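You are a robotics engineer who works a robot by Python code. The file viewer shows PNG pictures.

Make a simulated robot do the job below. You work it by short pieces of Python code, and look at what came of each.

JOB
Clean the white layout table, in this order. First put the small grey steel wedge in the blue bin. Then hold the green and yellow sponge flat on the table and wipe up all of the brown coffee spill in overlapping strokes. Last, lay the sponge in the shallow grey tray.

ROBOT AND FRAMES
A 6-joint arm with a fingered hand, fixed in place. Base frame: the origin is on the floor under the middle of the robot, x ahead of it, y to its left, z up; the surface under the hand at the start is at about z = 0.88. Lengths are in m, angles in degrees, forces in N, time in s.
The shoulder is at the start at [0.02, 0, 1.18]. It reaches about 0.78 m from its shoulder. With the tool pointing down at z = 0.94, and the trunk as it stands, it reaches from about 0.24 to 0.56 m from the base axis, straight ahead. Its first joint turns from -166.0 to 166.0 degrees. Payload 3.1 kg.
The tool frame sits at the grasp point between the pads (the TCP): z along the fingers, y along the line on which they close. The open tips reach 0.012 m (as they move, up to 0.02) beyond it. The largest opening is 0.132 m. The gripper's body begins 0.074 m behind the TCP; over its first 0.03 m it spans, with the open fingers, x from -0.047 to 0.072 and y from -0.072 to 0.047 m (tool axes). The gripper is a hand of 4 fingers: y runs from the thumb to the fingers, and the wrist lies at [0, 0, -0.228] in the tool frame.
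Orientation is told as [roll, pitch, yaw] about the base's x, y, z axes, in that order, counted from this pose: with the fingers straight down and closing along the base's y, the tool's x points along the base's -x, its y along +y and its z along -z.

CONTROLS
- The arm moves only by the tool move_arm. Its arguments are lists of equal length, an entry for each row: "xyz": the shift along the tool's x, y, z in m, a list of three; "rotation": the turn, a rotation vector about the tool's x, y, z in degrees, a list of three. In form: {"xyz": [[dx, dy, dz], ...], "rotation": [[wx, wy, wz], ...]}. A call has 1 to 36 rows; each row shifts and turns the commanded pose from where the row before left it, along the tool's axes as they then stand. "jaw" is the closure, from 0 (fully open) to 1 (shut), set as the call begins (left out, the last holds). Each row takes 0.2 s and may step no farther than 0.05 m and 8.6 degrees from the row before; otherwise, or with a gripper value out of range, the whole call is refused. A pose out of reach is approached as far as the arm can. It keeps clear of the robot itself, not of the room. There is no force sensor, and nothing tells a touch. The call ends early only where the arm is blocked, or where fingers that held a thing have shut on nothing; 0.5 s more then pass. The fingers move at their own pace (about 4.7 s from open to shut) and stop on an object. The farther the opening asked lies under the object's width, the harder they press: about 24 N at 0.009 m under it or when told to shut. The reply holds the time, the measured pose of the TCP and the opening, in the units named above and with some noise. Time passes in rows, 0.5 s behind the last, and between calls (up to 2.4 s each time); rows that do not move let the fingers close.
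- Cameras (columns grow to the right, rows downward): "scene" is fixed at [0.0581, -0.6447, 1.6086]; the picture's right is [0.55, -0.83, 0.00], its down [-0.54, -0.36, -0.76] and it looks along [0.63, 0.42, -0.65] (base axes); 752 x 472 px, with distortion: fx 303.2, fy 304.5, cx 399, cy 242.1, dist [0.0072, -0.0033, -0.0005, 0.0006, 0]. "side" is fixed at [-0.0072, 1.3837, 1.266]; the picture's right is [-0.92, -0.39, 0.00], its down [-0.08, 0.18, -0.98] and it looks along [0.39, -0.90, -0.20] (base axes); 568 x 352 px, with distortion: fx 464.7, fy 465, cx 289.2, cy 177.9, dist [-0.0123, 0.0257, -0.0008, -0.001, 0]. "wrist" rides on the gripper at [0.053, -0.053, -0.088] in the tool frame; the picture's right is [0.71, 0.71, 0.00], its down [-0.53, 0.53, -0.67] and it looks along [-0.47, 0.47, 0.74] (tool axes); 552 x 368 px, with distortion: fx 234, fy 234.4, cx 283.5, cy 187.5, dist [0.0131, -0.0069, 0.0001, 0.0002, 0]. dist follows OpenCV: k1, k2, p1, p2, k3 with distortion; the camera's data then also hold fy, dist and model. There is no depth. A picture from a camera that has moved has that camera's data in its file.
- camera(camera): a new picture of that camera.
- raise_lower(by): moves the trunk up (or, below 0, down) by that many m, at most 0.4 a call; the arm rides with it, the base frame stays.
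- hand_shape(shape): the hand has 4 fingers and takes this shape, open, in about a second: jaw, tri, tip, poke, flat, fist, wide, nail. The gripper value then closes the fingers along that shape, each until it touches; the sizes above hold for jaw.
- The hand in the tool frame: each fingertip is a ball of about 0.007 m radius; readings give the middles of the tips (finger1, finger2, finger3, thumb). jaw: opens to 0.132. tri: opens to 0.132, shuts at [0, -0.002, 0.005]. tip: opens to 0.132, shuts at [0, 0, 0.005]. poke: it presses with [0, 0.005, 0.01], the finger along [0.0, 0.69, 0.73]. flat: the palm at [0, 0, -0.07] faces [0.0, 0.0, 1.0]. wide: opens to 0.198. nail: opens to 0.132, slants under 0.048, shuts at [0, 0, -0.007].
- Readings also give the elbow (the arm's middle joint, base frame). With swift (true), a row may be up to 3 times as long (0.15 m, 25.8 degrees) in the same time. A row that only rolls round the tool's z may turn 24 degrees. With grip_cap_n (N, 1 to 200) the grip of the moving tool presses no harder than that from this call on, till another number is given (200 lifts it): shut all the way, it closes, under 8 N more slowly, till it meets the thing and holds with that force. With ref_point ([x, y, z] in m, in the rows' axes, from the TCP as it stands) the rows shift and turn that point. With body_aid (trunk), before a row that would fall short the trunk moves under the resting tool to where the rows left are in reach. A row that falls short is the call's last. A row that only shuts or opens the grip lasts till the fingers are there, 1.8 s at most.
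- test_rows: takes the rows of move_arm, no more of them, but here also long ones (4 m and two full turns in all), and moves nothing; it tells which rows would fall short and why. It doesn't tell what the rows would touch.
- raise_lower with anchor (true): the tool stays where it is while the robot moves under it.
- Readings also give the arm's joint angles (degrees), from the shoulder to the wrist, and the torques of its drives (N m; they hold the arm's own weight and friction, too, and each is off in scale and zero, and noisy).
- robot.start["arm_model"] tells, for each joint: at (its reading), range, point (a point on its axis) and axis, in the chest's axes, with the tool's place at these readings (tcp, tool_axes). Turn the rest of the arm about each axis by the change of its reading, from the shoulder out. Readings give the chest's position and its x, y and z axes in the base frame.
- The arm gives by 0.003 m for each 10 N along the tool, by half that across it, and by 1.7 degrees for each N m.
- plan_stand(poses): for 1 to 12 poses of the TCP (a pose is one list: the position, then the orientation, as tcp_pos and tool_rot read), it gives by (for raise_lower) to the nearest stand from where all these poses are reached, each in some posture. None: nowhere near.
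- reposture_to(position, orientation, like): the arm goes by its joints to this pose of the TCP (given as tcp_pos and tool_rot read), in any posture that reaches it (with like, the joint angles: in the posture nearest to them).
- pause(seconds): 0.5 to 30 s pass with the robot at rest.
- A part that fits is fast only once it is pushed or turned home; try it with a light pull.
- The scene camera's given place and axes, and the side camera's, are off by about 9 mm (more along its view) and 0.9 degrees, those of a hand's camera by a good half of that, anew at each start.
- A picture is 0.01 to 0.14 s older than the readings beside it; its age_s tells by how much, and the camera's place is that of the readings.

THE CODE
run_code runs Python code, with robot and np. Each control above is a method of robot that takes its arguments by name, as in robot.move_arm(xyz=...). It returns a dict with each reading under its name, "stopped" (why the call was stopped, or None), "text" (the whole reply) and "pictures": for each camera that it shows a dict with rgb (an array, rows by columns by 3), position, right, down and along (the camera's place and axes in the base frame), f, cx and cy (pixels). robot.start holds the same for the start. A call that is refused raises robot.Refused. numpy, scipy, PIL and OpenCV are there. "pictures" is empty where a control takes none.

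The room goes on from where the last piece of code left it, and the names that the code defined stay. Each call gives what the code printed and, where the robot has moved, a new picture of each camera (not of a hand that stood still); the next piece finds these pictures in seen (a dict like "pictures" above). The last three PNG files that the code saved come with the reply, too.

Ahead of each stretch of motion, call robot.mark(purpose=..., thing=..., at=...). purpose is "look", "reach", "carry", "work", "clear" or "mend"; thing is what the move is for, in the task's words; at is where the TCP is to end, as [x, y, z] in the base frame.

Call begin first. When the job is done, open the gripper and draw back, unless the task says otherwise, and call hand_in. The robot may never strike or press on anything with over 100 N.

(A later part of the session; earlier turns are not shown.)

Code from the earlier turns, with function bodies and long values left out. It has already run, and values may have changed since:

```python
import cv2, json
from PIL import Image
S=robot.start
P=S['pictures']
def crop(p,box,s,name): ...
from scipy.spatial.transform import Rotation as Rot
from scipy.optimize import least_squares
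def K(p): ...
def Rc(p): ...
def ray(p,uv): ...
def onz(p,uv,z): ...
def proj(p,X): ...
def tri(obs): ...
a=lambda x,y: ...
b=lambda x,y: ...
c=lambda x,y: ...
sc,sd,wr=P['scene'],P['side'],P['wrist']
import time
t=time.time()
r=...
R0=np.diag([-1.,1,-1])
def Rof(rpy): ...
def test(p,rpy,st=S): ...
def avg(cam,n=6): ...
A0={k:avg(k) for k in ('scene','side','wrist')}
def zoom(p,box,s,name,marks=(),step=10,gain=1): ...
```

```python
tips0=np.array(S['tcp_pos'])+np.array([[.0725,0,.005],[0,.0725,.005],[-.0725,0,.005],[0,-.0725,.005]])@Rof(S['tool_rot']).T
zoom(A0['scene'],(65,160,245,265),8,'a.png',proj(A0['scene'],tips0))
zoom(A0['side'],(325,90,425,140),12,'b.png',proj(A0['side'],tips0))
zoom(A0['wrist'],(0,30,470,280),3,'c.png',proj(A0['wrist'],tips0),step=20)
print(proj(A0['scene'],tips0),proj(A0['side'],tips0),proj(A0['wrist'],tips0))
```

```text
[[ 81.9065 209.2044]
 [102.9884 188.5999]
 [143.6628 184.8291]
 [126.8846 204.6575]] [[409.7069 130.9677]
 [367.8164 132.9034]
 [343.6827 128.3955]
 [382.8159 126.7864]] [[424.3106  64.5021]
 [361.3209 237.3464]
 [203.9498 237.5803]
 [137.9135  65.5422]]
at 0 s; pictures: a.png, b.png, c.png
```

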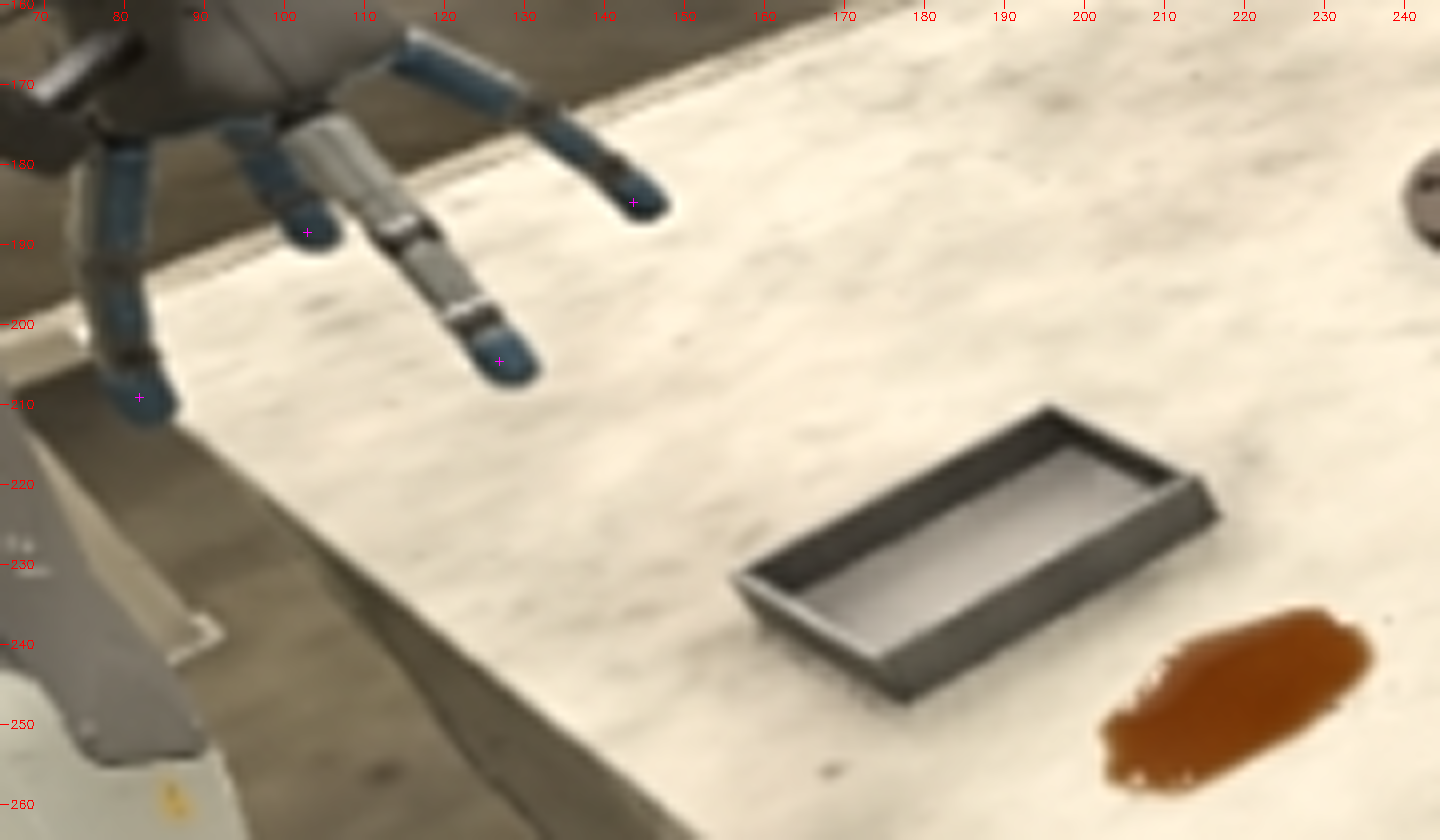

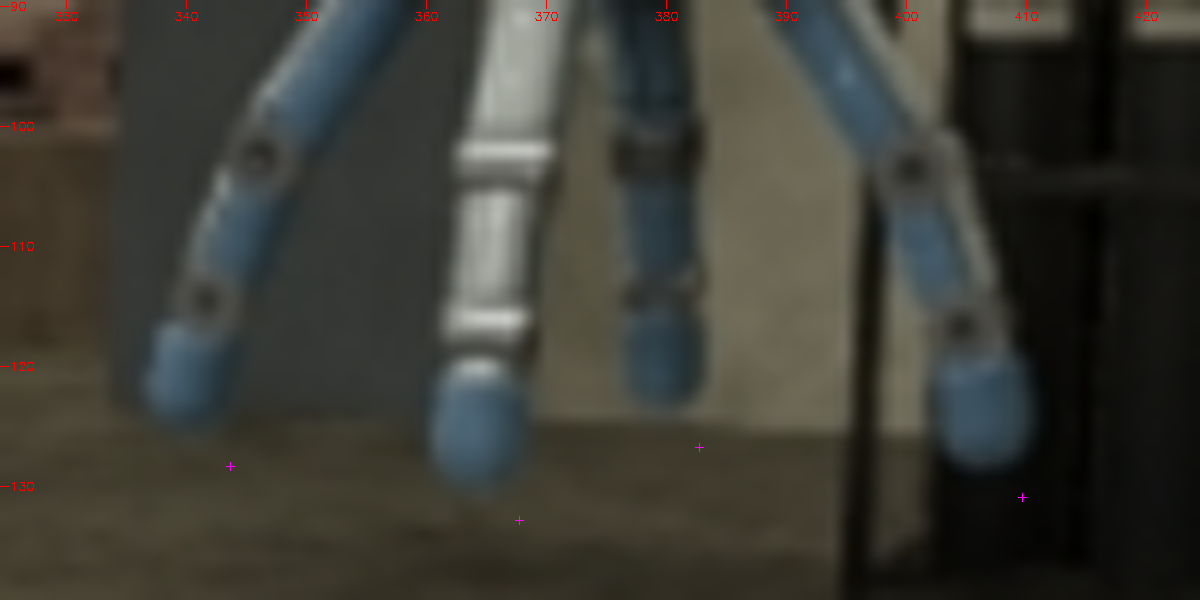

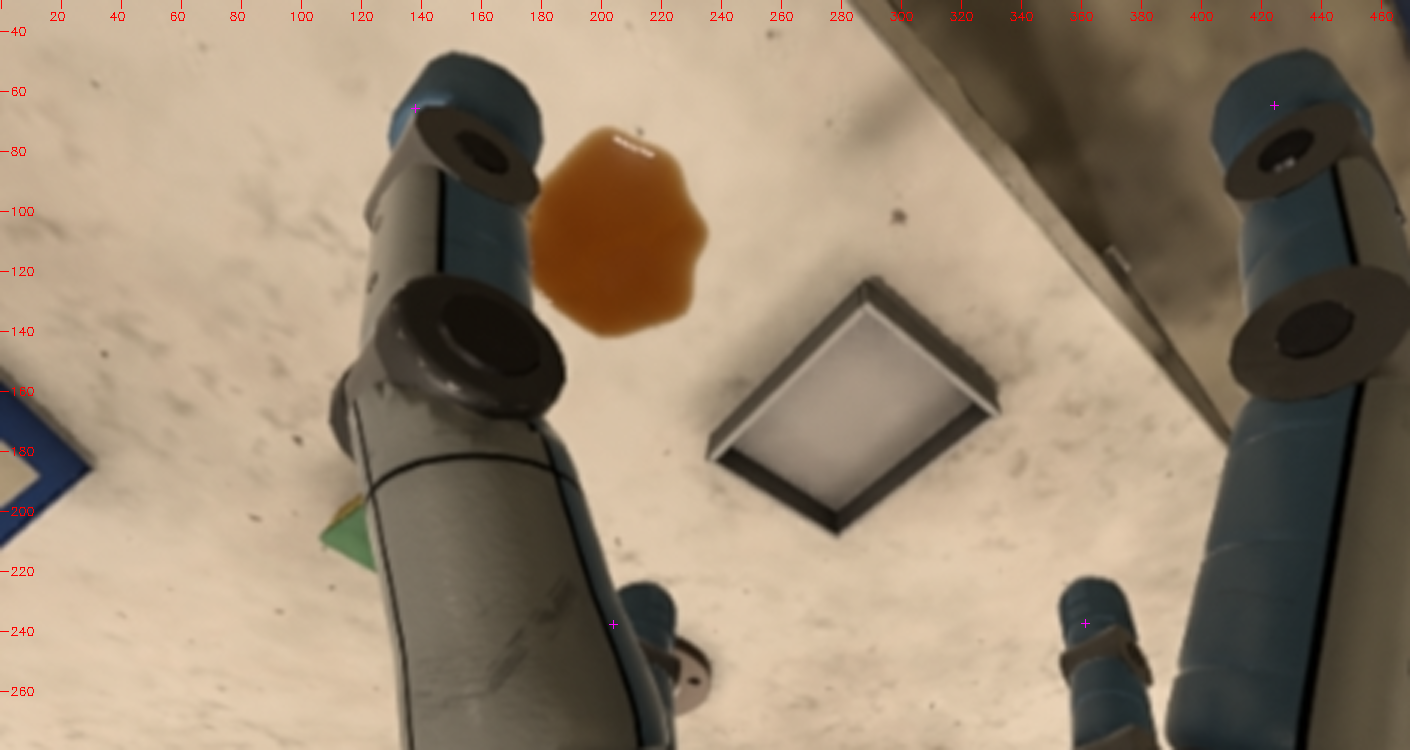

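```python
def Z(box,s): return lambda x,y:(box[0]+x/s-.5,box[1]+y/s-.5)
za=Z((320,175),14); zb=Z((155,155),12); zc=Z((255,185),20); zd=Z((65,160),8); ze=Z((325,90),12); zf=Z((0,30),3)
def corr(p,d):
    q=dict(p); R=Rc(p); q['position']=p['position']+R@d[:3]; R2=R@Rot.from_rotvec(d[3:]).as_matrix()
    q['right'],q['down'],q['along']=R2.T; return q
def corner(o,zt,sx,sy,sz):
    cx,cy,yaw,L,W,H=o; c_,s_=np.cos(yaw),np.sin(yaw)
    return np.array([cx+c_*sx*L/2-s_*sy*W/2,cy+s_*sx*L/2+c_*sy*W/2,zt+sz*H])
OBS=[] # (camname,pic,kind,arg,uv,sigma)
def add(cam,pic,kind,arg,uv,s=.6): OBS.append((cam,pic,kind,arg,np.array(uv),s))
sc,sd,wr=A0['scene'],A0['side'],A0['wrist']
for arg,uv in [((1,1,1),(132,238)),((1,-1,1),(607,170)),((-1,-1,1),(746,555)),((-1,1,1),(220,645)),((-1,1,0),(252,876)),((-1,-1,0),(760,790))]: add('scene',sc,'bin',arg,za(*uv))
for arg,uv in [((1,1,1),(632,272)),((1,-1,1),(485,181)),((-1,-1,1),(1143,121)),((-1,1,1),(1328,206)),((-1,1,0),(1330,474)),((1,1,0),(640,562)),((1,-1,0),(498,447))]: add('side',sd,'bin',arg,zb(*uv))
add('wrist',wr,'bin',(1,1,0),zf(94,468),1)
for arg,uv in [((1,1,1),(1049,403)),((1,-1,1),(1200,477)),((-1,1,1),(729,577)),((-1,-1,1),(877,664)),((-1,-1,0),(905,705)),((1,-1,0),(1222,517))]: add('scene',sc,'tray',arg,zd(*uv))
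for arg,uv in [((1,-1,1),(728,575)),((1,1,1),(587,682)),((-1,1,1),(1014,743)),((-1,-1,1),(1120,623)),((1,1,0),(589,755)),((-1,1,0),(1014,821))]: add('side',sd,'tray',arg,b(*uv))
for arg,uv in [((1,-1,1),(706,459)),((1,1,1),(838,537)),((-1,1,1),(1002,413)),((-1,-1,1),(866,301)),((-1,-1,0),(873,275))]: add('wrist',wr,'tray',arg,zf(*uv),1)
for arg,uv in [((1,1,1),(615,192)),((1,-1,1),(772,305)),((-1,1,1),(210,378)),((-1,-1,1),(365,495)),((-1,-1,0),(408,615)),((1,-1,0),(802,425))]: add('scene',sc,'sponge',arg,zc(*uv))
for arg,uv in [((1,1,1),(403,676)),((1,-1,1),(600,607)),((-1,1,1),(712,742)),((-1,-1,1),(893,673)),((-1,1,0),(712,878)),((1,1,0),(410,805)),((-1,-1,0),(893,805))]: add('side',sd,'sponge',arg,zb(*uv))
add('wrist',wr,'sponge',(1,-1,1),zf(316,540),1)
for arg,uv in [((1,1,0),(787,196)),((1,-1,0),(856,213)),((-1,-1,1),(703,326)),((-1,-1,0),(702,372))]: add('scene',sc,'wedge',arg,za(*uv))
for arg,uv in [((1,1,0),(98,428)),((-1,1,0),(425,452)),((-1,-1,0),(457,437)),((-1,-1,1),(456,365))]: add('side',sd,'wedge',arg,zb(*uv))
for i,uv in enumerate([(148,399),(315,229),(644,201),(512,362)]): add('scene',sc,'fix',tips0[i],zd(*uv),.8)
for i,uv in enumerate([(985,424),(477,447),(186,391),(663,370)]): add('side',sd,'fix',tips0[i],ze(*uv),.8)
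for i,uv in enumerate([(1290,105),(1093,608),(644,613),(465,108)]): add('wrist',wr,'fix',tips0[i],zf(*uv),4)
SP={}
def speck(n,obs):
    for cam,pic,uv in obs: add(cam,pic,'speck',n,uv,.7)
    if n not in SP: SP[n]=onz(obs[0][1],obs[0][2],.88)[:2]
speck(0,[('scene',sc,zd(832,770)),('side',sd,b(1227,701)),('wrist',wr,zf(899,216))])
speck(1,[('scene',sc,zc(765,625)),('side',sd,zb(1205,868)),('wrist',wr,zf(297,440))])
speck(2,[('scene',sc,za(170,820)),('wrist',wr,zf(0,0))][:1])
cc=Z((300,100),3)
for n,(u1,u2) in enumerate([((411,672),(1222,187)),((630,715),(1208,131)),((622,484),(816,129)),((447,459),(795,184))]): speck(3+n,[('scene',sc,cc(*u1)),('side',sd,b(*u2))])
OB0=dict(bin=[.776,.058,.866,.2,.135,.08],tray=[.37,.52,.07,.155,.115,.032],sponge=[.67,.35,-.17,.09,.06,.032],wedge=[.98,.11,.1,.1,.025,.02])
CAMS=['scene','side','wrist']
def solve(verbose=True):
    names=list(OB0); sn=list(SP)
    x0=np.r_[np.zeros(18),.88,np.concatenate([OB0[n] for n in names]),np.concatenate([SP[n] for n in sn])]
    def un(x):
        return {c_:x[6*i:6*i+6] for i,c_ in enumerate(CAMS)},x[18],{n:x[19+6*i:25+6*i] for i,n in enumerate(names)},{n:x[19+6*len(names)+2*i:21+6*len(names)+2*i] for i,n in enumerate(sn)}
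    def res(x):
        D,zt,ob,sp=un(x); r=[]; cache={}
        for cam,pic,kind,arg,uv,s in OBS:
            if id(pic) not in cache: cache[id(pic)]=corr(pic,D[cam])
            X=arg if kind=='fix' else np.r_[sp[arg],zt] if kind=='speck' else corner(ob[kind],zt,*arg)
            r+=list((proj(cache[id(pic)],X)[0]-uv)/s)
        for c_ in CAMS:
            k=.55 if c_=='wrist' else 1
            r+=list(D[c_]/(k*np.array([.006,.006,.01,.01,.01,.01])))
        r.append((zt-.88)/.005); r+=list((x-x0)[19:]/1.)
        return np.array(r)
    s=least_squares(res,x0,loss='soft_l1',x_scale=.01)
    sd_=np.sqrt(np.diag(np.linalg.inv(s.jac.T@s.jac)))
    D,zt,ob,sp=un(s.x); E=un(sd_)
    if verbose:
        for c_ in CAMS: print(c_,D[c_][:3],np.degrees(D[c_][3:]))
        print('zt',zt,E[1])
        for n in names: print(n,ob[n],np.degrees(ob[n][2]),'+-',E[2][n])
        r=s.fun[:2*len(OBS)].reshape(-1,2); print('rms',r.std())
        for o,e in zip(OBS,r):
            if np.linalg.norm(e)>2: print(o[0],o[2],o[3],e*o[5])
    return D,zt,ob,sp
D,zt,ob,sp=solve()
SH=np.array([.0203,0.])
for n in ob:
    print(n,[(corner(ob[n],zt,i,j,0)[:2].round(3).tolist(),round(np.linalg.norm(corner(ob[n],zt,i,j,0)[:2]-SH),3)) for i in(-1,1) for j in (-1,1)])
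print(sp)
```

```text
scene [-0.0033 -0.0053 -0.0035] [-0.456   0.1038  0.0538]
side [ 0.005  -0.0022 -0.0013] [-0.8575  0.1057  0.197 ]
wrist [-0.0043  0.0017 -0.0035] [-0.0134  0.2373  0.43  ]
zt 0.882070980921348 0.0020205921539616332
bin [0.7705 0.0561 0.8613 0.1985 0.1382 0.0779] 49.34611049506671 +- [0.0037 0.0037 0.0085 0.0018 0.002  0.0011]
tray [0.3684 0.526  0.0389 0.1564 0.1178 0.0272] 2.22719781739806 +- [0.0015 0.0023 0.0075 0.0013 0.0016 0.0009]
sponge [ 0.6648  0.3539 -0.1805  0.0921  0.0615  0.031 ] -10.343981240151969 +- [0.0029 0.003  0.0155 0.0015 0.0017 0.0009]
wedge [0.959  0.093  0.1588 0.1024 0.0239 0.0187] 9.099084358695263 +- [0.005  0.0043 0.0284 0.0024 0.0031 0.0021]
rms 3.282600608535202
wrist tray (-1, -1, 0) [-2.2163  0.6204]
side speck 1 [-25.9231 -12.989 ]
bin [([0.758, -0.064], np.float64(0.741)), ([0.653, 0.026], np.float64(0.634)), ([0.888, 0.086], np.float64(0.872)), ([0.783, 0.176], np.float64(0.783))]
tray [([0.293, 0.464], np.float64(0.538)), ([0.288, 0.582], np.float64(0.64)), ([0.449, 0.47], np.float64(0.636)), ([0.444, 0.588], np.float64(0.725))]
sponge [([0.614, 0.332], np.float64(0.68)), ([0.625, 0.392], np.float64(0.721)), ([0.705, 0.315], np.float64(0.753)), ([0.716, 0.376], np.float64(0.79))]
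wedge [([0.91, 0.073], np.float64(0.893)), ([0.907, 0.097], np.float64(0.892)), ([1.011, 0.089], np.float64(0.995)), ([1.008, 0.113], np.float64(0.994))]
{0: array([0.2545, 0.4515]), 1: array([0.6513, 0.2697]), 2: array([0.6583, 0.0615]), 3: array([ 0.5261, -0.4587]), 4: array([ 0.5943, -0.6443]), 5: array([ 0.8781, -0.5424]), 6: array([ 0.8072, -0.3563])}
at 0 s; pictures: none, as the robot has not moved
```

```python
OBS[:]=[o for o in OBS if not(o[0]=='side' and o[2]=='speck' and o[3]==1)]
D,zt,ob,sp=solve()
AM=S['arm_model']; JI=[0,1,3,4,5,6]
def fk(q,chest):
    T=np.eye(4); pts=[]
    for i in range(7):
        p=np.array(AM['point'][i]); pts.append(T[:3,:3]@p+T[:3,3]+chest)
        if i==2: continue
        ax=np.array(AM['axis'][i]); ax/=np.linalg.norm(ax)
        R=Rot.from_rotvec(ax*np.radians(q[i]-AM['at'][i])).as_matrix(); M=np.eye(4); M[:3,:3]=R; M[:3,3]=p-R@p; T=T@M
    return T[:3,:3]@np.array(AM['tcp'])+T[:3,3]+chest, T[:3,:3]@np.array(AM['tool_axes']).T, pts
def ik(p,R,q0,chest):
    def f(x):
        q=np.zeros(7);q[JI]=x; pp,RR,_=fk(q,chest)
        return np.r_[(pp-p)*1000,Rot.from_matrix(RR.T@R).as_rotvec()*230,(x-np.array(q0)[JI])*.005]
    lo=np.array(AM['range'])[JI,0].copy();hi=np.array(AM['range'])[JI,1]; lo[2]=14.5
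    s=least_squares(f,np.clip(np.array(q0)[JI],lo+1e-3,hi-1e-3),bounds=(lo,hi)); q=np.zeros(7);q[JI]=s.x
    return q,np.linalg.norm(s.fun[:6])
def testpath(poses,st=S):
    p=np.array(st['tcp_pos']);R=Rof(st['tool_rot']);X=[];W=[]
    for pp,RR in poses:
        X.append((R.T@(pp-p)).tolist());W.append(Rot.from_matrix(R.T@RR).as_rotvec(degrees=True).tolist());p,R=pp,RR
    return robot.test_rows(xyz=X,rotation=W)['text'].split('\n')[0]
sh=np.array([.0203,0,1.18])
for d_ in (.52,.53,.535,.54,.544,.547,.55,.555):
    az=np.radians(60); Wp=sh+d_*np.array([np.cos(az),np.sin(az),0]); R=Rof([0,-60,52])
    print(d_,testpath([(Wp+.228*R[:,2],R)]), ik(Wp+.228*R[:,2],R,S['joint angles'],np.array(S['chest position'])))
```

```text
scene [-0.0032 -0.0049 -0.0034] [-0.443   0.1009  0.0693]
side [ 0.0048 -0.0022 -0.001 ] [-0.8576  0.124   0.1872]
wrist [-0.0043  0.0017 -0.0036] [-0.0208  0.2324  0.3619]
zt 0.8821238336095159 0.0020163895255707514
bin [0.7703 0.0559 0.8608 0.1986 0.1382 0.0779] 49.3222070676932 +- [0.0037 0.0037 0.0085 0.0018 0.002  0.0011]
tray [0.3683 0.5259 0.0392 0.1563 0.1178 0.0272] 2.248094879620247 +- [0.0015 0.0023 0.0074 0.0013 0.0016 0.0009]
sponge [ 0.6646  0.3538 -0.1794  0.0921  0.0614  0.031 ] -10.279551124798207 +- [0.0029 0.0029 0.0156 0.0015 0.0017 0.0009]
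wedge [0.9588 0.0928 0.1586 0.1024 0.024  0.0187] 9.089876901517066 +- [0.005  0.0043 0.0285 0.0024 0.0031 0.0021]
rms 0.4012079716612435
wrist tray (-1, -1, 0) [-2.1761  0.5863]
0.52 every row is in reach (array([-59.9835,  64.6204,   0.    ,  51.4886, -58.6754,   8.1117, -27.5822]), np.float64(0.005607208280693446))
0.53 every row is in reach (array([-59.9864,  68.1728,   0.    ,  44.3193, -41.63  ,  10.4575, -44.8455]), np.float64(0.0017119581744300624))
0.535 every row is in reach (array([-59.9874,  70.3017,   0.    ,  40.0239, -34.9178,  12.1619, -51.6892]), np.float64(0.0008392429044343218))
0.54 every row is in reach (array([-59.9882,  72.8524,   0.    ,  34.8787, -29.0826,  14.3654, -57.6825]), np.float64(0.0010351371538794593))
0.544 every row is in reach (array([-59.9887,  75.4703,   0.    ,  29.5991, -24.7515,  16.7406, -62.1769]), np.float64(0.0018469511922410264))
0.547 every row is in reach (array([-59.989 ,  78.2689,   0.    ,  23.9564, -21.3337,  19.359 , -65.7703]), np.float64(0.003540033208946003))
0.55 every row is in reach (array([-59.9814,  82.9925,   0.    ,  14.5   , -17.3689,  23.7299, -70.0349]), np.float64(0.850740478762843))
0.555 would fall short: row 1 (row 1: the arm is stretched; short by 0.008 m and 2.0 degrees; no clear posture reaches the last pose from here; with body_aid the robot looks for a place from which the rows are in reach) (array([-59.9405,  83.1621,   0.    ,  14.5   , -17.4969,  23.0632, -69.9175]), np.float64(5.3187794579461665))
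at 0 s; pictures: scene, wrist, side
```

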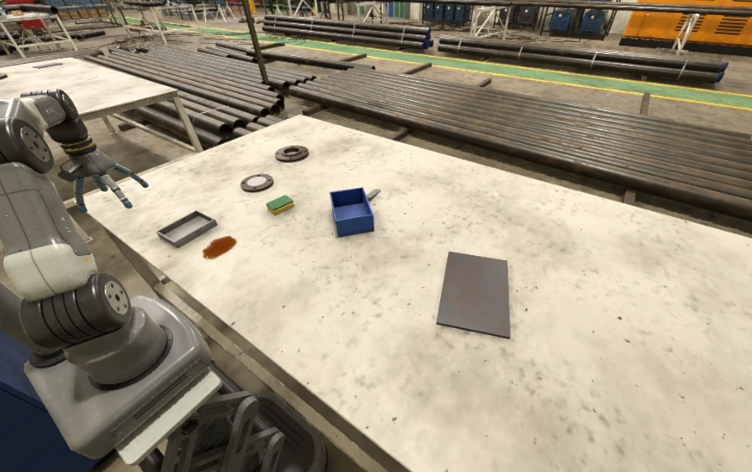

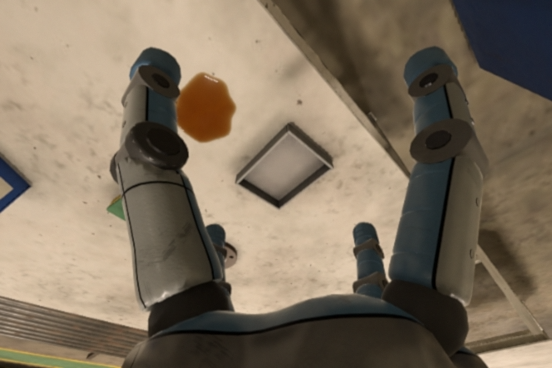

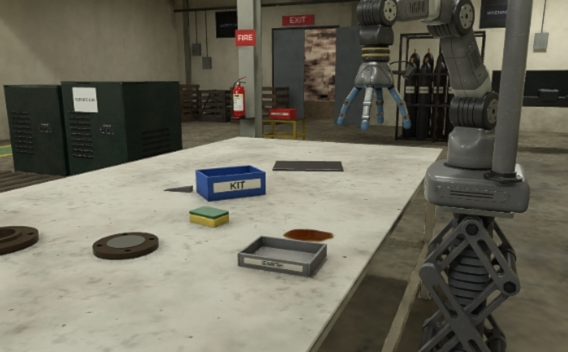

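```python
SC=corr(A0['scene'],D['scene']);SD=corr(A0['side'],D['side']);WR=corr(A0['wrist'],D['wrist'])
print('table edge',onz(SC,zd(300,525),zt),onz(SC,zd(700,835),zt),onz(SC,(410,470),zt),onz(WR,zf(1000,180),zt))
def ony(p,uv,y):
    o,d=ray(p,uv); return o+d*(y-o[1])/d[1]
for y in(-.1,0,.1): print('platform front',ony(SD,(424,185),y),'scissor',ony(SD,(419,272),y),ony(SD,(519,287),y),ony(SD,(472,229),y))
def H(yaw,th,roll=0):  # heading, angle of the fingers under the horizontal, roll about the fingers
    return Rof([0,-(90-th),yaw])@Rot.from_euler('z',roll,degrees=True).as_matrix()
def uv_(yaw): a_=np.radians(yaw); return np.array([np.cos(a_),np.sin(a_),0]),np.array([-np.sin(a_),np.cos(a_),0])
ch=np.array(S['chest position'])+[0,0,-.18]
q=np.array([0,60,0,50,0,20,-90.])
def show(n,p,R):
    global q
    q,e=ik(p,R,q,ch); Wp=p-.228*R[:,2]; print(n,p,'d %.3f'%np.linalg.norm(Wp-ch-[.0194,-.002,0]),q.round(0),round(e,1))
Hc=corner(ob['bin'],zt,-1,1,1); print(Hc)
R=H(4,32); u,v=uv_(4.3)
for dz in(.025,-.012): show('hook',Hc+.042*u+[0,0,dz]-R@[.081,0,.003],R)
show('pulled',Hc+[-.025,.02,-.012]-R@[.081,0,.003],R)
show('grip',np.array([.648,-.001,.954]),H(41,41))
show('mid',np.array([.69,.12,.96]),H(15,38))
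show('mid',np.array([.73,.16,.962]),H(7,30))
show('out',np.array([.77,.17,.962]),H(6,17))
# spill outline
im=A0['wrist']['rgb'].astype(int)
def spillmask(p):
    im=p['rgb'].astype(float); return (im[...,0]>1.45*im[...,1])&(im[...,0]>3*im[...,2])&(im[...,0]>60)
for p_,box in((WR,(170,65,240,145)),(SC,(198,230,240,262))):
    m=spillmask(p_); ys,xs=np.nonzero(m); k=(xs>box[0])&(xs<box[2])&(ys>box[1])&(ys<box[3])
    X=np.array([onz(p_,(x,y),zt) for x,y in zip(xs[k],ys[k])]); print(X.min(0),X.max(0),X.mean(0))
```

```text
table edge [0.1996 0.8423 0.8821] [0.2019 0.4554 0.8821] [ 0.1994 -0.5736  0.8821] [0.2044 0.4752 0.8821]
platform front [ 0.1563 -0.1     0.9311] scissor [ 0.155  -0.1     0.6363] [-0.143  -0.1     0.6375] [ 0.0043 -0.1     0.8045]
platform front [0.1449 0.     0.9538] scissor [0.1438 0.     0.6789] [-0.1341 -0.      0.6801] [0.0032 0.     0.8358]
platform front [0.1336 0.1    0.9766] scissor [0.1325 0.1    0.7216] [-0.1253  0.1     0.7226] [0.0021 0.1    0.8671]
[0.6531 0.0257 0.96  ]
hook [0.7353 0.0316 1.0553] d 0.551 [ -2.  64.   0.  15.   2.  43. -93.] 1.7
hook [0.7353 0.0316 1.0183] d 0.541 [ -2.  58.   0.  34.   3.  30. -94.] 0.0
pulled [0.6684 0.0485 1.0183] d 0.477 [ -4.  37.   0.  73.  -2.  12. -88.] 0.0
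grip [ 0.648 -0.001  0.954] d 0.521 [  13.   53.    0.   51.   49.   54. -166.] 0.0
mid [0.69 0.12 0.96] d 0.512 [  -8.   51.    0.   57.   14.   21. -107.] 0.0
mid [0.73  0.16  0.962] d 0.537 [-15.  63.   0.  38. -20.  20. -67.] 0.0
out [0.77  0.17  0.962] d 0.554 [-15.  80.   0.  15. -36.  15. -52.] 4.2
[0.3211 0.3069 0.8821] [0.4355 0.3996 0.8821] [0.3771 0.3489 0.8821]
[0.3224 0.3067 0.8821] [0.4311 0.3875 0.8821] [0.3779 0.3454 0.8821]
at 0 s; pictures: none, as the robot has not moved
```

```python
from scipy.spatial.transform import RotationSpline
from scipy.interpolate import PchipInterpolator
st=S; CMD=[np.array(S['tcp_pos']),Rof(S['tool_rot'])]
def rep(r):
    global st
    st=r
    e=np.array(r['tcp_pos'])-CMD[0]; er=Rot.from_matrix(Rof(r['tool_rot'])@CMD[1].T).as_rotvec(degrees=True)
    print('t',r['clock'],'stop',r['stopped'],'tcp',r['tcp_pos'],'err',e,er.round(1),'gap',r['finger_gap'],'\n  q',r['joint angles'],'tq',r['joint torques'],'chest',r['chest position'],'\n  tips',r['fingertips'])
def path(wps,v=.04,w=7.,ease=True,n=None):
    ps=[CMD[0]]+[np.array(p,float) for p,_ in wps]; Rs=Rot.from_matrix([CMD[1]]+[R for _,R in wps])
    seg=[max(np.linalg.norm(ps[i+1]-ps[i])/v,np.degrees((Rs[i].inv()*Rs[i+1]).magnitude())/w,1e-3) for i in range(len(wps))]
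    t=np.r_[0,np.cumsum(seg)]; f=PchipInterpolator(t,ps)
    from scipy.spatial.transform import Slerp
    g=Slerp(t,Rs)
    N=n or int(np.ceil(t[-1]))+(1 if ease else 0)
    while True:
        wt=np.ones(N)
        if ease and N>2: wt[0]=wt[-1]=.5
        tt=np.minimum(np.cumsum(wt)/wt.sum()*t[-1],t[-1]); out=[(f(x),g(x).as_matrix()) for x in tt]
        X,W=rows(out)
        if np.linalg.norm(X,axis=1).max()<.049 and np.linalg.norm(W,axis=1).max()<8.5: return out
        N+=1
def rows(poses):
    p,R=CMD;X=[];W=[]
    for pp,RR in poses:
        X.append((R.T@(pp-p)).tolist());W.append(Rot.from_matrix(R.T@RR).as_rotvec(degrees=True).tolist());p,R=pp,RR
    return X,W
def check(poses):
    X,W=rows(poses[:36]); return robot.test_rows(xyz=X,rotation=W)['text'].split('\n')[0]
def go(poses,**kw):
    for i in range(0,len(poses),36):
        X,W=rows(poses[i:i+36]); r=robot.move_arm(xyz=X,rotation=W,**kw); CMD[:]=poses[i:i+36][-1]; rep(r)
        if r['stopped']: print(r['text']); break
    return r
def tips(r=None):
    r=r or st; return np.array(r['tcp_pos'])+np.array(r['fingertips'])@Rof(r['tool_rot']).T
BIN0=ob['bin'].copy()
R=H(4,30); u,v=uv_(4.3); F1=np.array([.081,0,.001])
tgt=Hc+.040*u+[0,0,.022]-R@F1
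robot.mark(purpose='reach',thing='blue bin',at=(tgt-[0,0,.035]).tolist())
rep(robot.hand_shape(shape='wide'))
r=robot.raise_lower(by=-.17); CMD[0]=CMD[0]+[0,0,-.17]; rep(r)
ps=path([([.50,.19,1.05],H(8,58)),(tgt,R)])
t_=check(ps); print(len(ps),t_)
if t_.startswith('every'): go(ps,jaw=.25); print(tips())
```

```text
t 0.9 stop None tcp [0.2184, 0.3802, 1.1723] err [ 0.0003  0.     -0.0002] [-0.   0.1  0. ] gap 0.1912 
  q [-62.4, 26.9, 0.0, 71.9, 0.0, 81.2, -27.6] tq [0.51, -12.0, 1.06, -3.7, -0.02, -0.15, -0.03] chest [0.0009, 0.002, 1.1796] 
  tips [[0.1008, -0.0004, -0.015], [-0.0003, 0.1014, -0.0149], [-0.1007, -0.001, -0.0158], [-0.0004, -0.1, -0.014]]
t 3.6 stop None tcp [0.2186, 0.3803, 1.0046] err [0.0005 0.0001 0.0021] [0. 0. 0.] gap 0.1967 
  q [-62.5, 26.8, 0.0, 71.8, 0.0, 81.3, -27.5] tq [0.43, -11.3, 1.06, -3.52, -0.02, -0.23, -0.03] chest [0.0016, 0.0015, 1.0113] 
  tips [[0.1016, 0.0008, -0.0146], [0.0002, 0.1021, -0.015], [-0.1015, -0.0002, -0.0153], [0.0005, -0.1054, -0.0184]]
17 every row is in reach
t 8.3 stop None tcp [0.7303, 0.0285, 1.0527] err [-0.0023 -0.0029  0.0001] [-0.   0.  -0.1] gap 0.1479 
  q [-1.6, 53.6, 0.0, 39.0, 4.4, 27.4, -94.9] tq [-0.02, -16.88, 1.02, -4.62, -0.14, -1.13, -0.01] chest [0.0015, 0.0006, 1.0109] 
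  tips [[0.0814, 0.0, -0.0001], [-0.0001, 0.0805, -0.0001], [-0.0808, 0.0001, 0.0001], [-0.0009, -0.0814, -0.0001]]
[[ 0.6896  0.0257  0.9823]
 [ 0.7248  0.1088  1.0528]
 [ 0.7707  0.0314  1.1226]
 [ 0.7362 -0.0527  1.0535]]
at 8 s; pictures: scene, wrist, side
```

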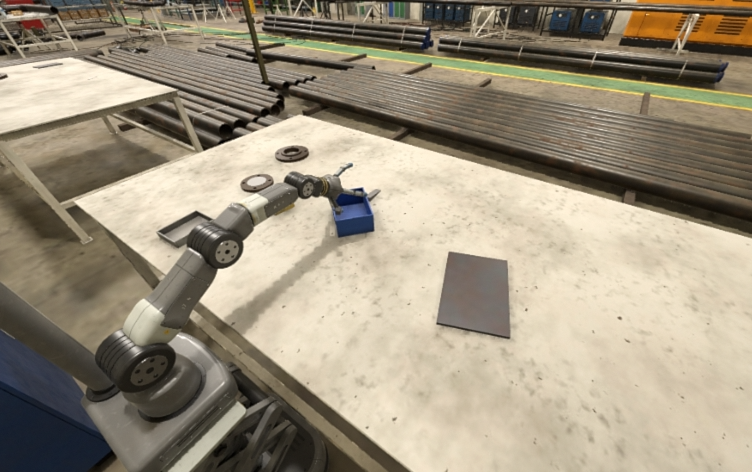

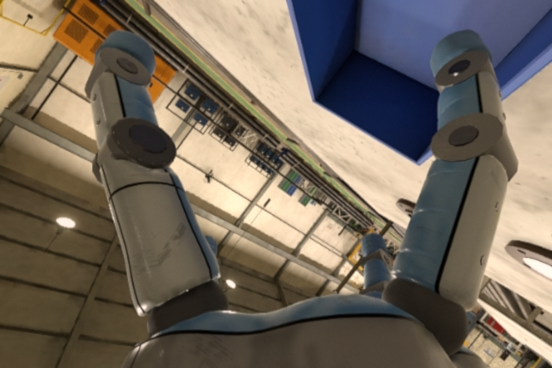

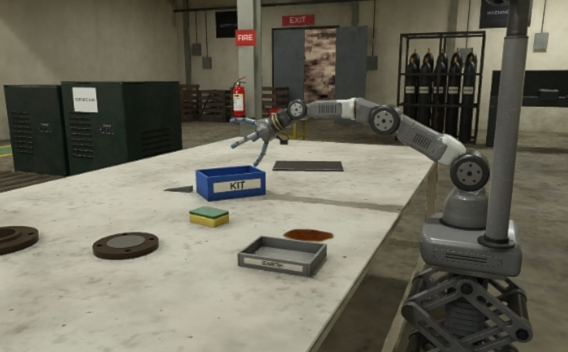

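```python
def grab(n=4): return {k:avg(k,n) for k in CAMS}
A1=grab(); T1=tips()
def boxpts(o): return [corner(o,zt,i,j,k) for i in(-1,1) for j in(-1,1) for k in(0,1)]
def pj(A,cam,X): return proj(corr(A[cam],D[cam]),X)
M=np.r_[T1,boxpts(ob['bin'])]
zoom(A1['scene'],(300,155,400,245),10,'a.png',pj(A1,'scene',M))
zoom(A1['side'],(185,105,305,205),10,'b.png',pj(A1,'side',M))
zoom(A1['wrist'],(260,0,552,200),4,'c.png',pj(A1,'wrist',M),step=20,gain=1.4)
```

```text
at 8 s; pictures: a.png, b.png, c.png
```

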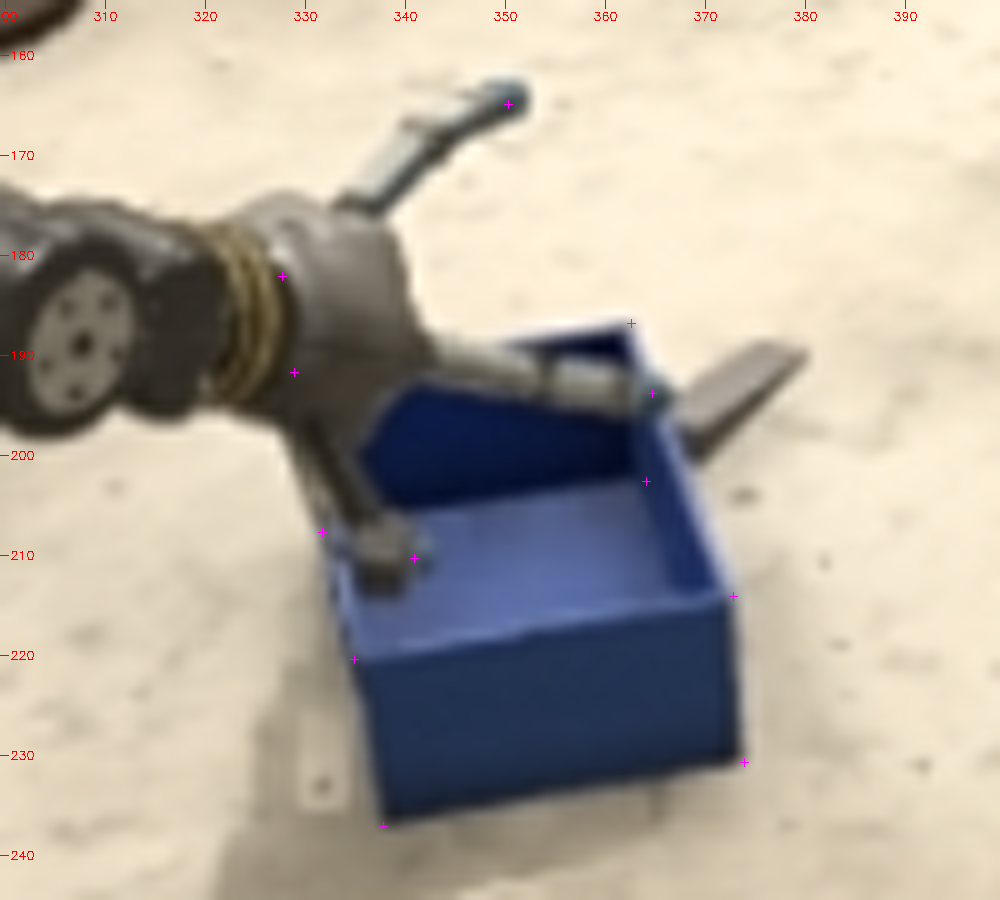

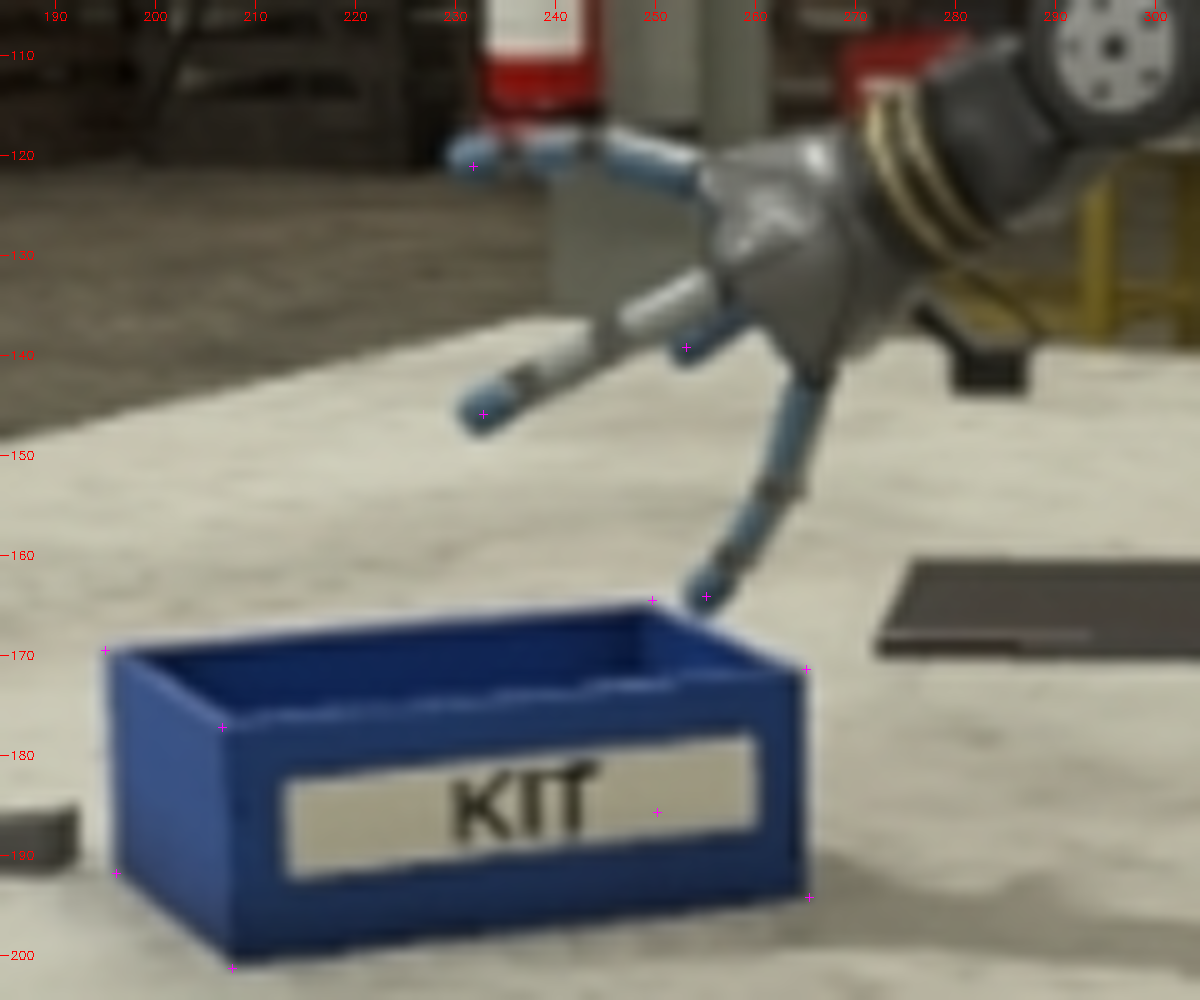

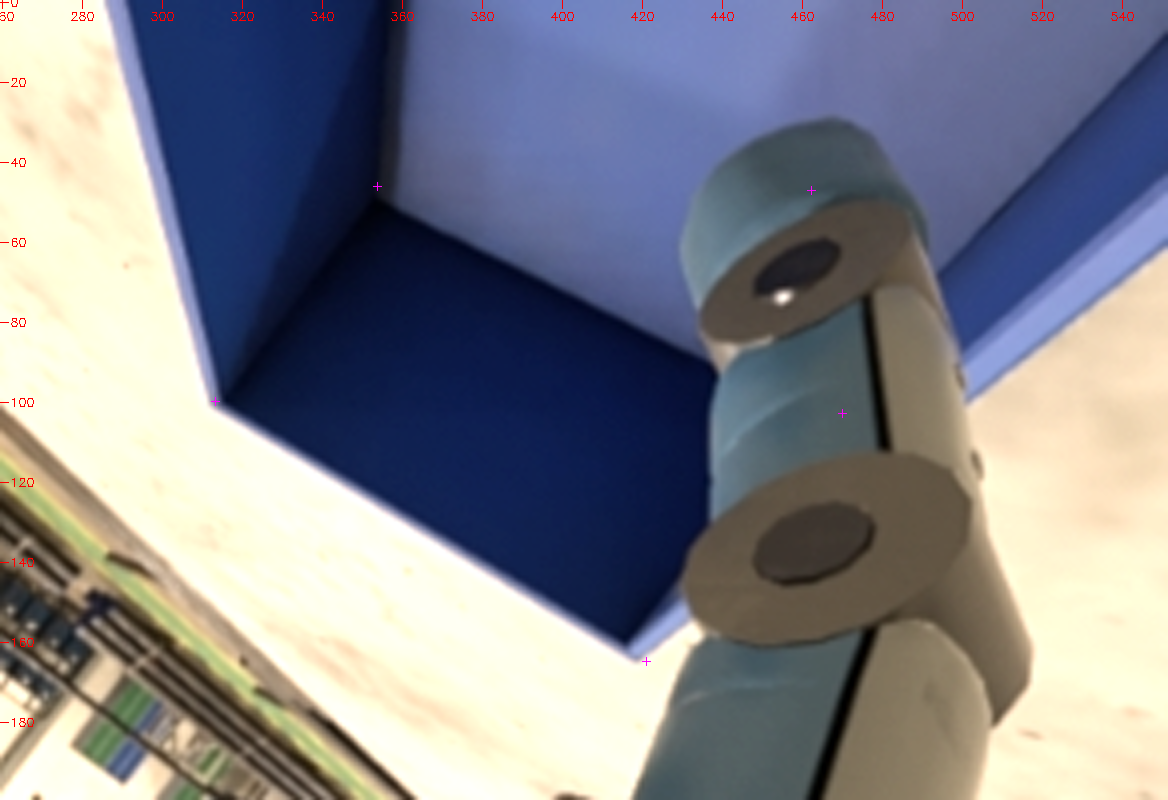

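```python
z1=Z((300,155),10);z2=Z((185,105),10);z3=Z((260,0),4)
add('scene',A1['scene'],'fix',T1[2],z1(511,98),.8);add('scene',A1['scene'],'fix',T1[3],z1(655,395),.8)
for i,uv in enumerate([(703,597),(481,414),(468,158),(688,349)]): add('side',A1['side'],'fix',T1[i],z2(*uv),.6)
add('wrist',A1['wrist'],'bin',(1,-1,1),z3(211,405),1);add('wrist',A1['wrist'],'bin',(1,1,1),z3(636,662),1)
D,zt,ob,sp=solve(); BIN0=ob['bin'].copy()
def meas(n=5):
    rs=[robot.camera(camera='wrist') for _ in range(n)]
    if 'tcp_pos' not in rs[0]: print(rs[0].keys()); return np.array(st['tcp_pos']),Rof(st['tool_rot'])
    return np.mean([r['tcp_pos'] for r in rs],0),Rot.from_matrix([Rof(r['tool_rot']) for r in rs]).mean().as_matrix()
CMD[:]=meas(); print(CMD[0])
Hc=corner(ob['bin'],zt,-1,1,1); F1=np.array([.081,0,0]); R=H(4,31)
p1=Hc+.038*u+[0,0,-.013]-R@F1; p2=p1+[-.018,0,0]
robot.mark(purpose='work',thing='blue bin',at=p2.tolist())
ps=path([(p1,R)],v=.015)+[(p1+(p2-p1)*k/3,R) for k in(1,2,3)]
t_=check(ps); print(len(ps),t_)
if t_.startswith('every'): go(ps); print(tips())
A2=grab(3);M=np.r_[tips(),boxpts(ob['bin'])]
zoom(A2['scene'],(300,155,400,245),10,'a.png',pj(A2,'scene',M))
zoom(A2['side'],(185,105,305,205),10,'b.png',pj(A2,'side',M))
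```

```text
scene [-0.0031 -0.0045 -0.003 ] [-0.4284  0.0753  0.0849]
side [ 0.0047 -0.0021  0.    ] [-0.8442  0.1434  0.2042]
wrist [-0.0038  0.002  -0.0046] [0.0004 0.2231 0.3758]
zt 0.882484769688585 0.0010622521955485492
bin [0.7699 0.0556 0.8582 0.1988 0.1375 0.0783] 49.17270828490615 +- [0.0013 0.0014 0.0068 0.0016 0.0014 0.001 ]
tray [0.368  0.5259 0.0389 0.1562 0.1178 0.0272] 2.2291713096589683 +- [0.001  0.0018 0.0064 0.001  0.0016 0.0009]
sponge [ 0.6642  0.3536 -0.1797  0.0921  0.0613  0.031 ] -10.297163276275723 +- [0.0013 0.0017 0.0153 0.0014 0.0017 0.0009]
wedge [0.958  0.0926 0.1591 0.1023 0.0239 0.0187] 9.116777333136032 +- [0.0021 0.0021 0.0282 0.0023 0.0031 0.0021]
rms 0.4308075625349383
wrist tray (-1, -1, 0) [-2.3348  0.6804]
dict_keys(['stopped', 'text', 'taken', 'pictures'])
[0.7303 0.0285 1.0527]
7 every row is in reach
t 10.2 stop None tcp [0.7155, 0.0312, 1.0189] err [0.0011 0.0002 0.0017] [-0.2  0.1 -0.1] gap 0.1477 
  q [-2.0, 48.6, 0.0, 54.8, 5.3, 17.7, -96.2] tq [0.64, -14.01, 1.05, -3.52, -0.2, -0.21, -0.01] chest [0.0014, 0.0006, 1.011] 
  tips [[0.0778, 0.0, 0.0021], [-0.0001, 0.0805, -0.0001], [-0.0808, 0.0001, 0.0001], [-0.0009, -0.0814, -0.0001]]
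[[ 0.6772  0.0284  0.9512]
 [ 0.7101  0.1115  1.0187]
 [ 0.7572  0.0344  1.088 ]
 [ 0.7214 -0.05    1.02  ]]
at 10 s; pictures: scene, wrist, side, a.png, b.png
```

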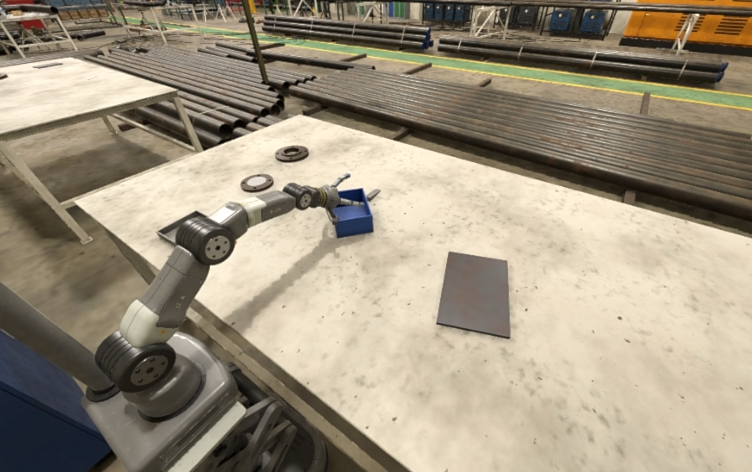

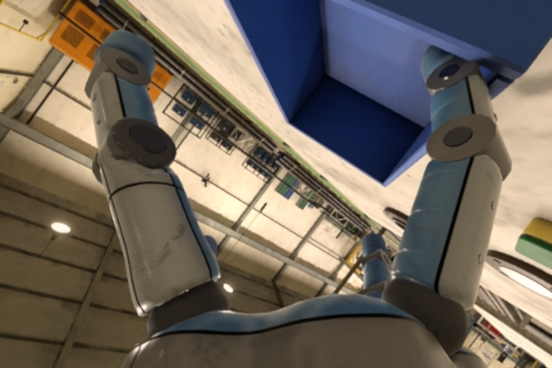

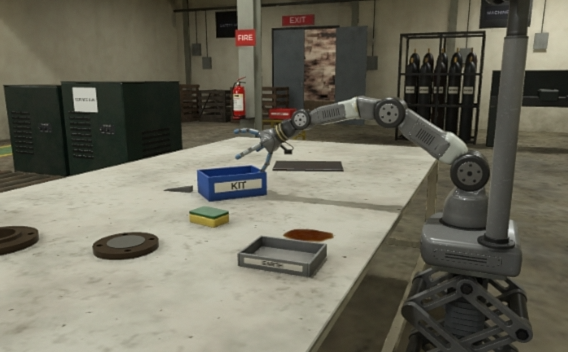

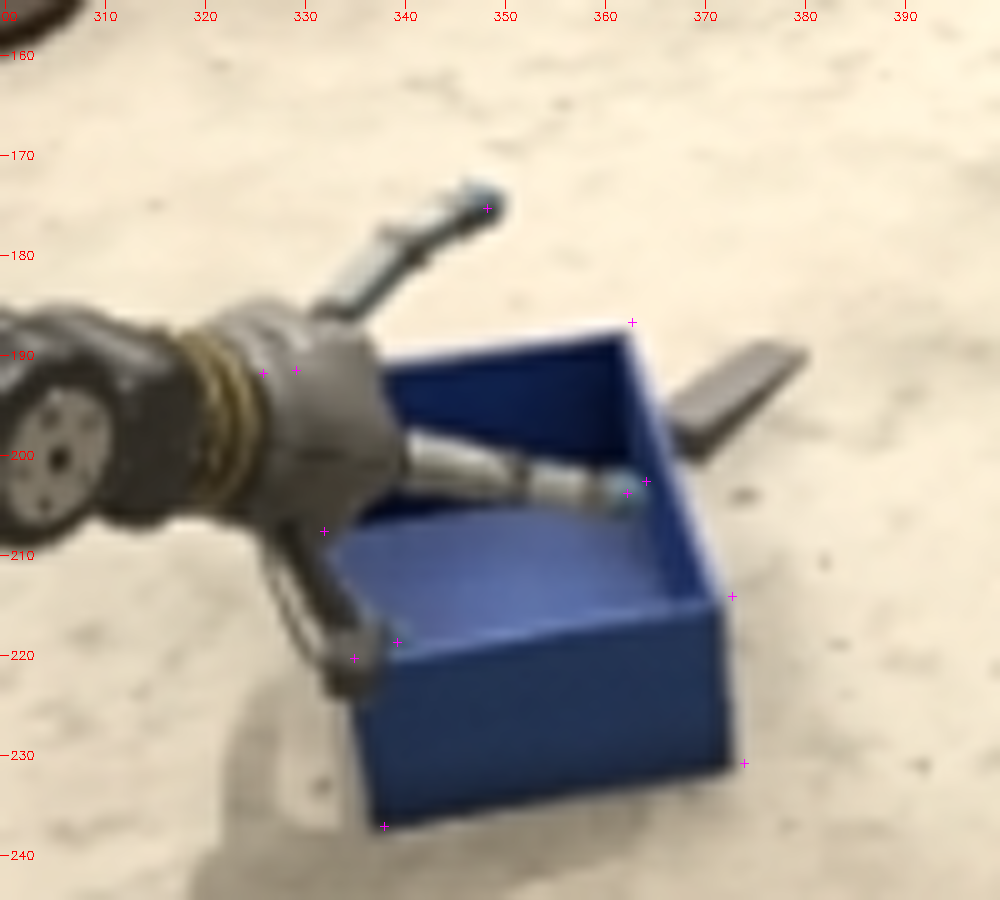

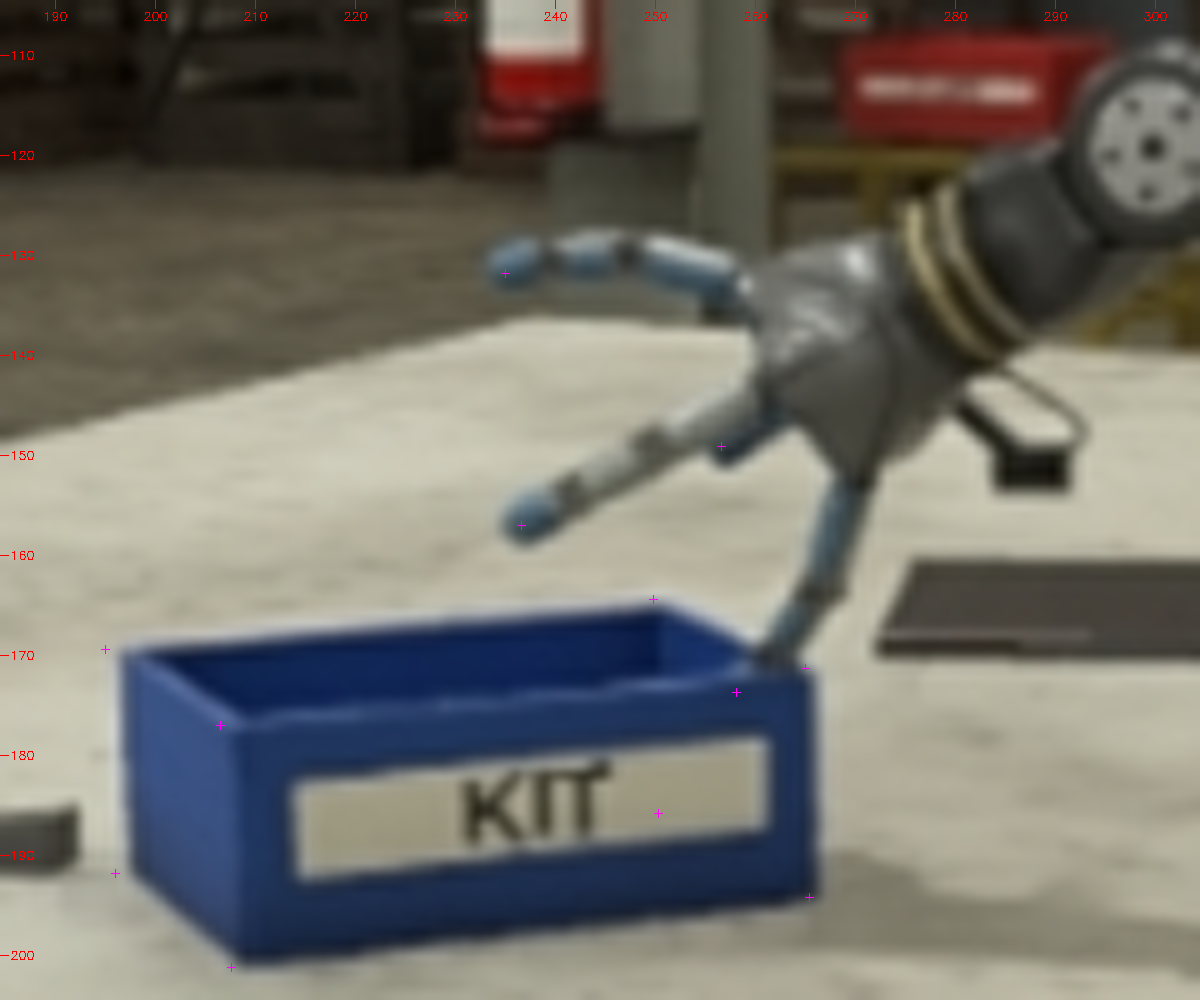

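```python
tip=CMD[0]+CMD[1]@F1
Ra,Rb=H(3,38),H(3,42)
wps=[(tip+[-.016,.004,-.004]-Ra@F1,Ra),(tip+[-.058,.017,-.005]-Rb@F1,Rb)]
robot.mark(purpose='work',thing='blue bin',at=wps[-1][0].tolist())
ps=path(wps,v=.012,w=2.5)
t_=check(ps); print(len(ps),t_)
if t_.startswith('every'): go(ps); print(tips())
A3=grab(4)
# silhouette fit of the bin
def bluemask(p):
    im=p['rgb'].astype(float); return np.clip((im[...,2]-im[...,0]+5)/20,0,1)
zoom(A3['scene'],(290,165,390,255),10,'a.png',pj(A3,'scene',tips()))
zoom(A3['side'],(195,130,315,215),10,'b.png',pj(A3,'side',tips()))
zoom(A3['wrist'],(200,0,552,260),3,'c.png',step=20,gain=1.4)
```

```text
8 every row is in reach
t 12.4 stop None tcp [0.6674, 0.0492, 1.0027] err [-0.0015  0.0012 -0.0002] [ 0.2  0.  -0.1] gap 0.1488 
  q [-4.5, 41.9, 0.0, 62.9, -2.3, 27.1, -86.7] tq [0.48, -14.81, 1.03, -3.56, -0.08, -0.53, 0.0] chest [0.0014, 0.0007, 1.011] 
  tips [[0.0821, 0.0003, 0.0002], [-0.0001, 0.0805, -0.0001], [-0.0808, 0.0001, 0.0001], [-0.0009, -0.0814, -0.0001]]
[[ 0.6127  0.0469  0.9416]
 [ 0.6633  0.1296  1.0031]
 [ 0.7215  0.0519  1.0627]
 [ 0.6721 -0.0321  1.0032]]
at 12 s; pictures: scene, wrist, side, a.png, b.png, c.png
```

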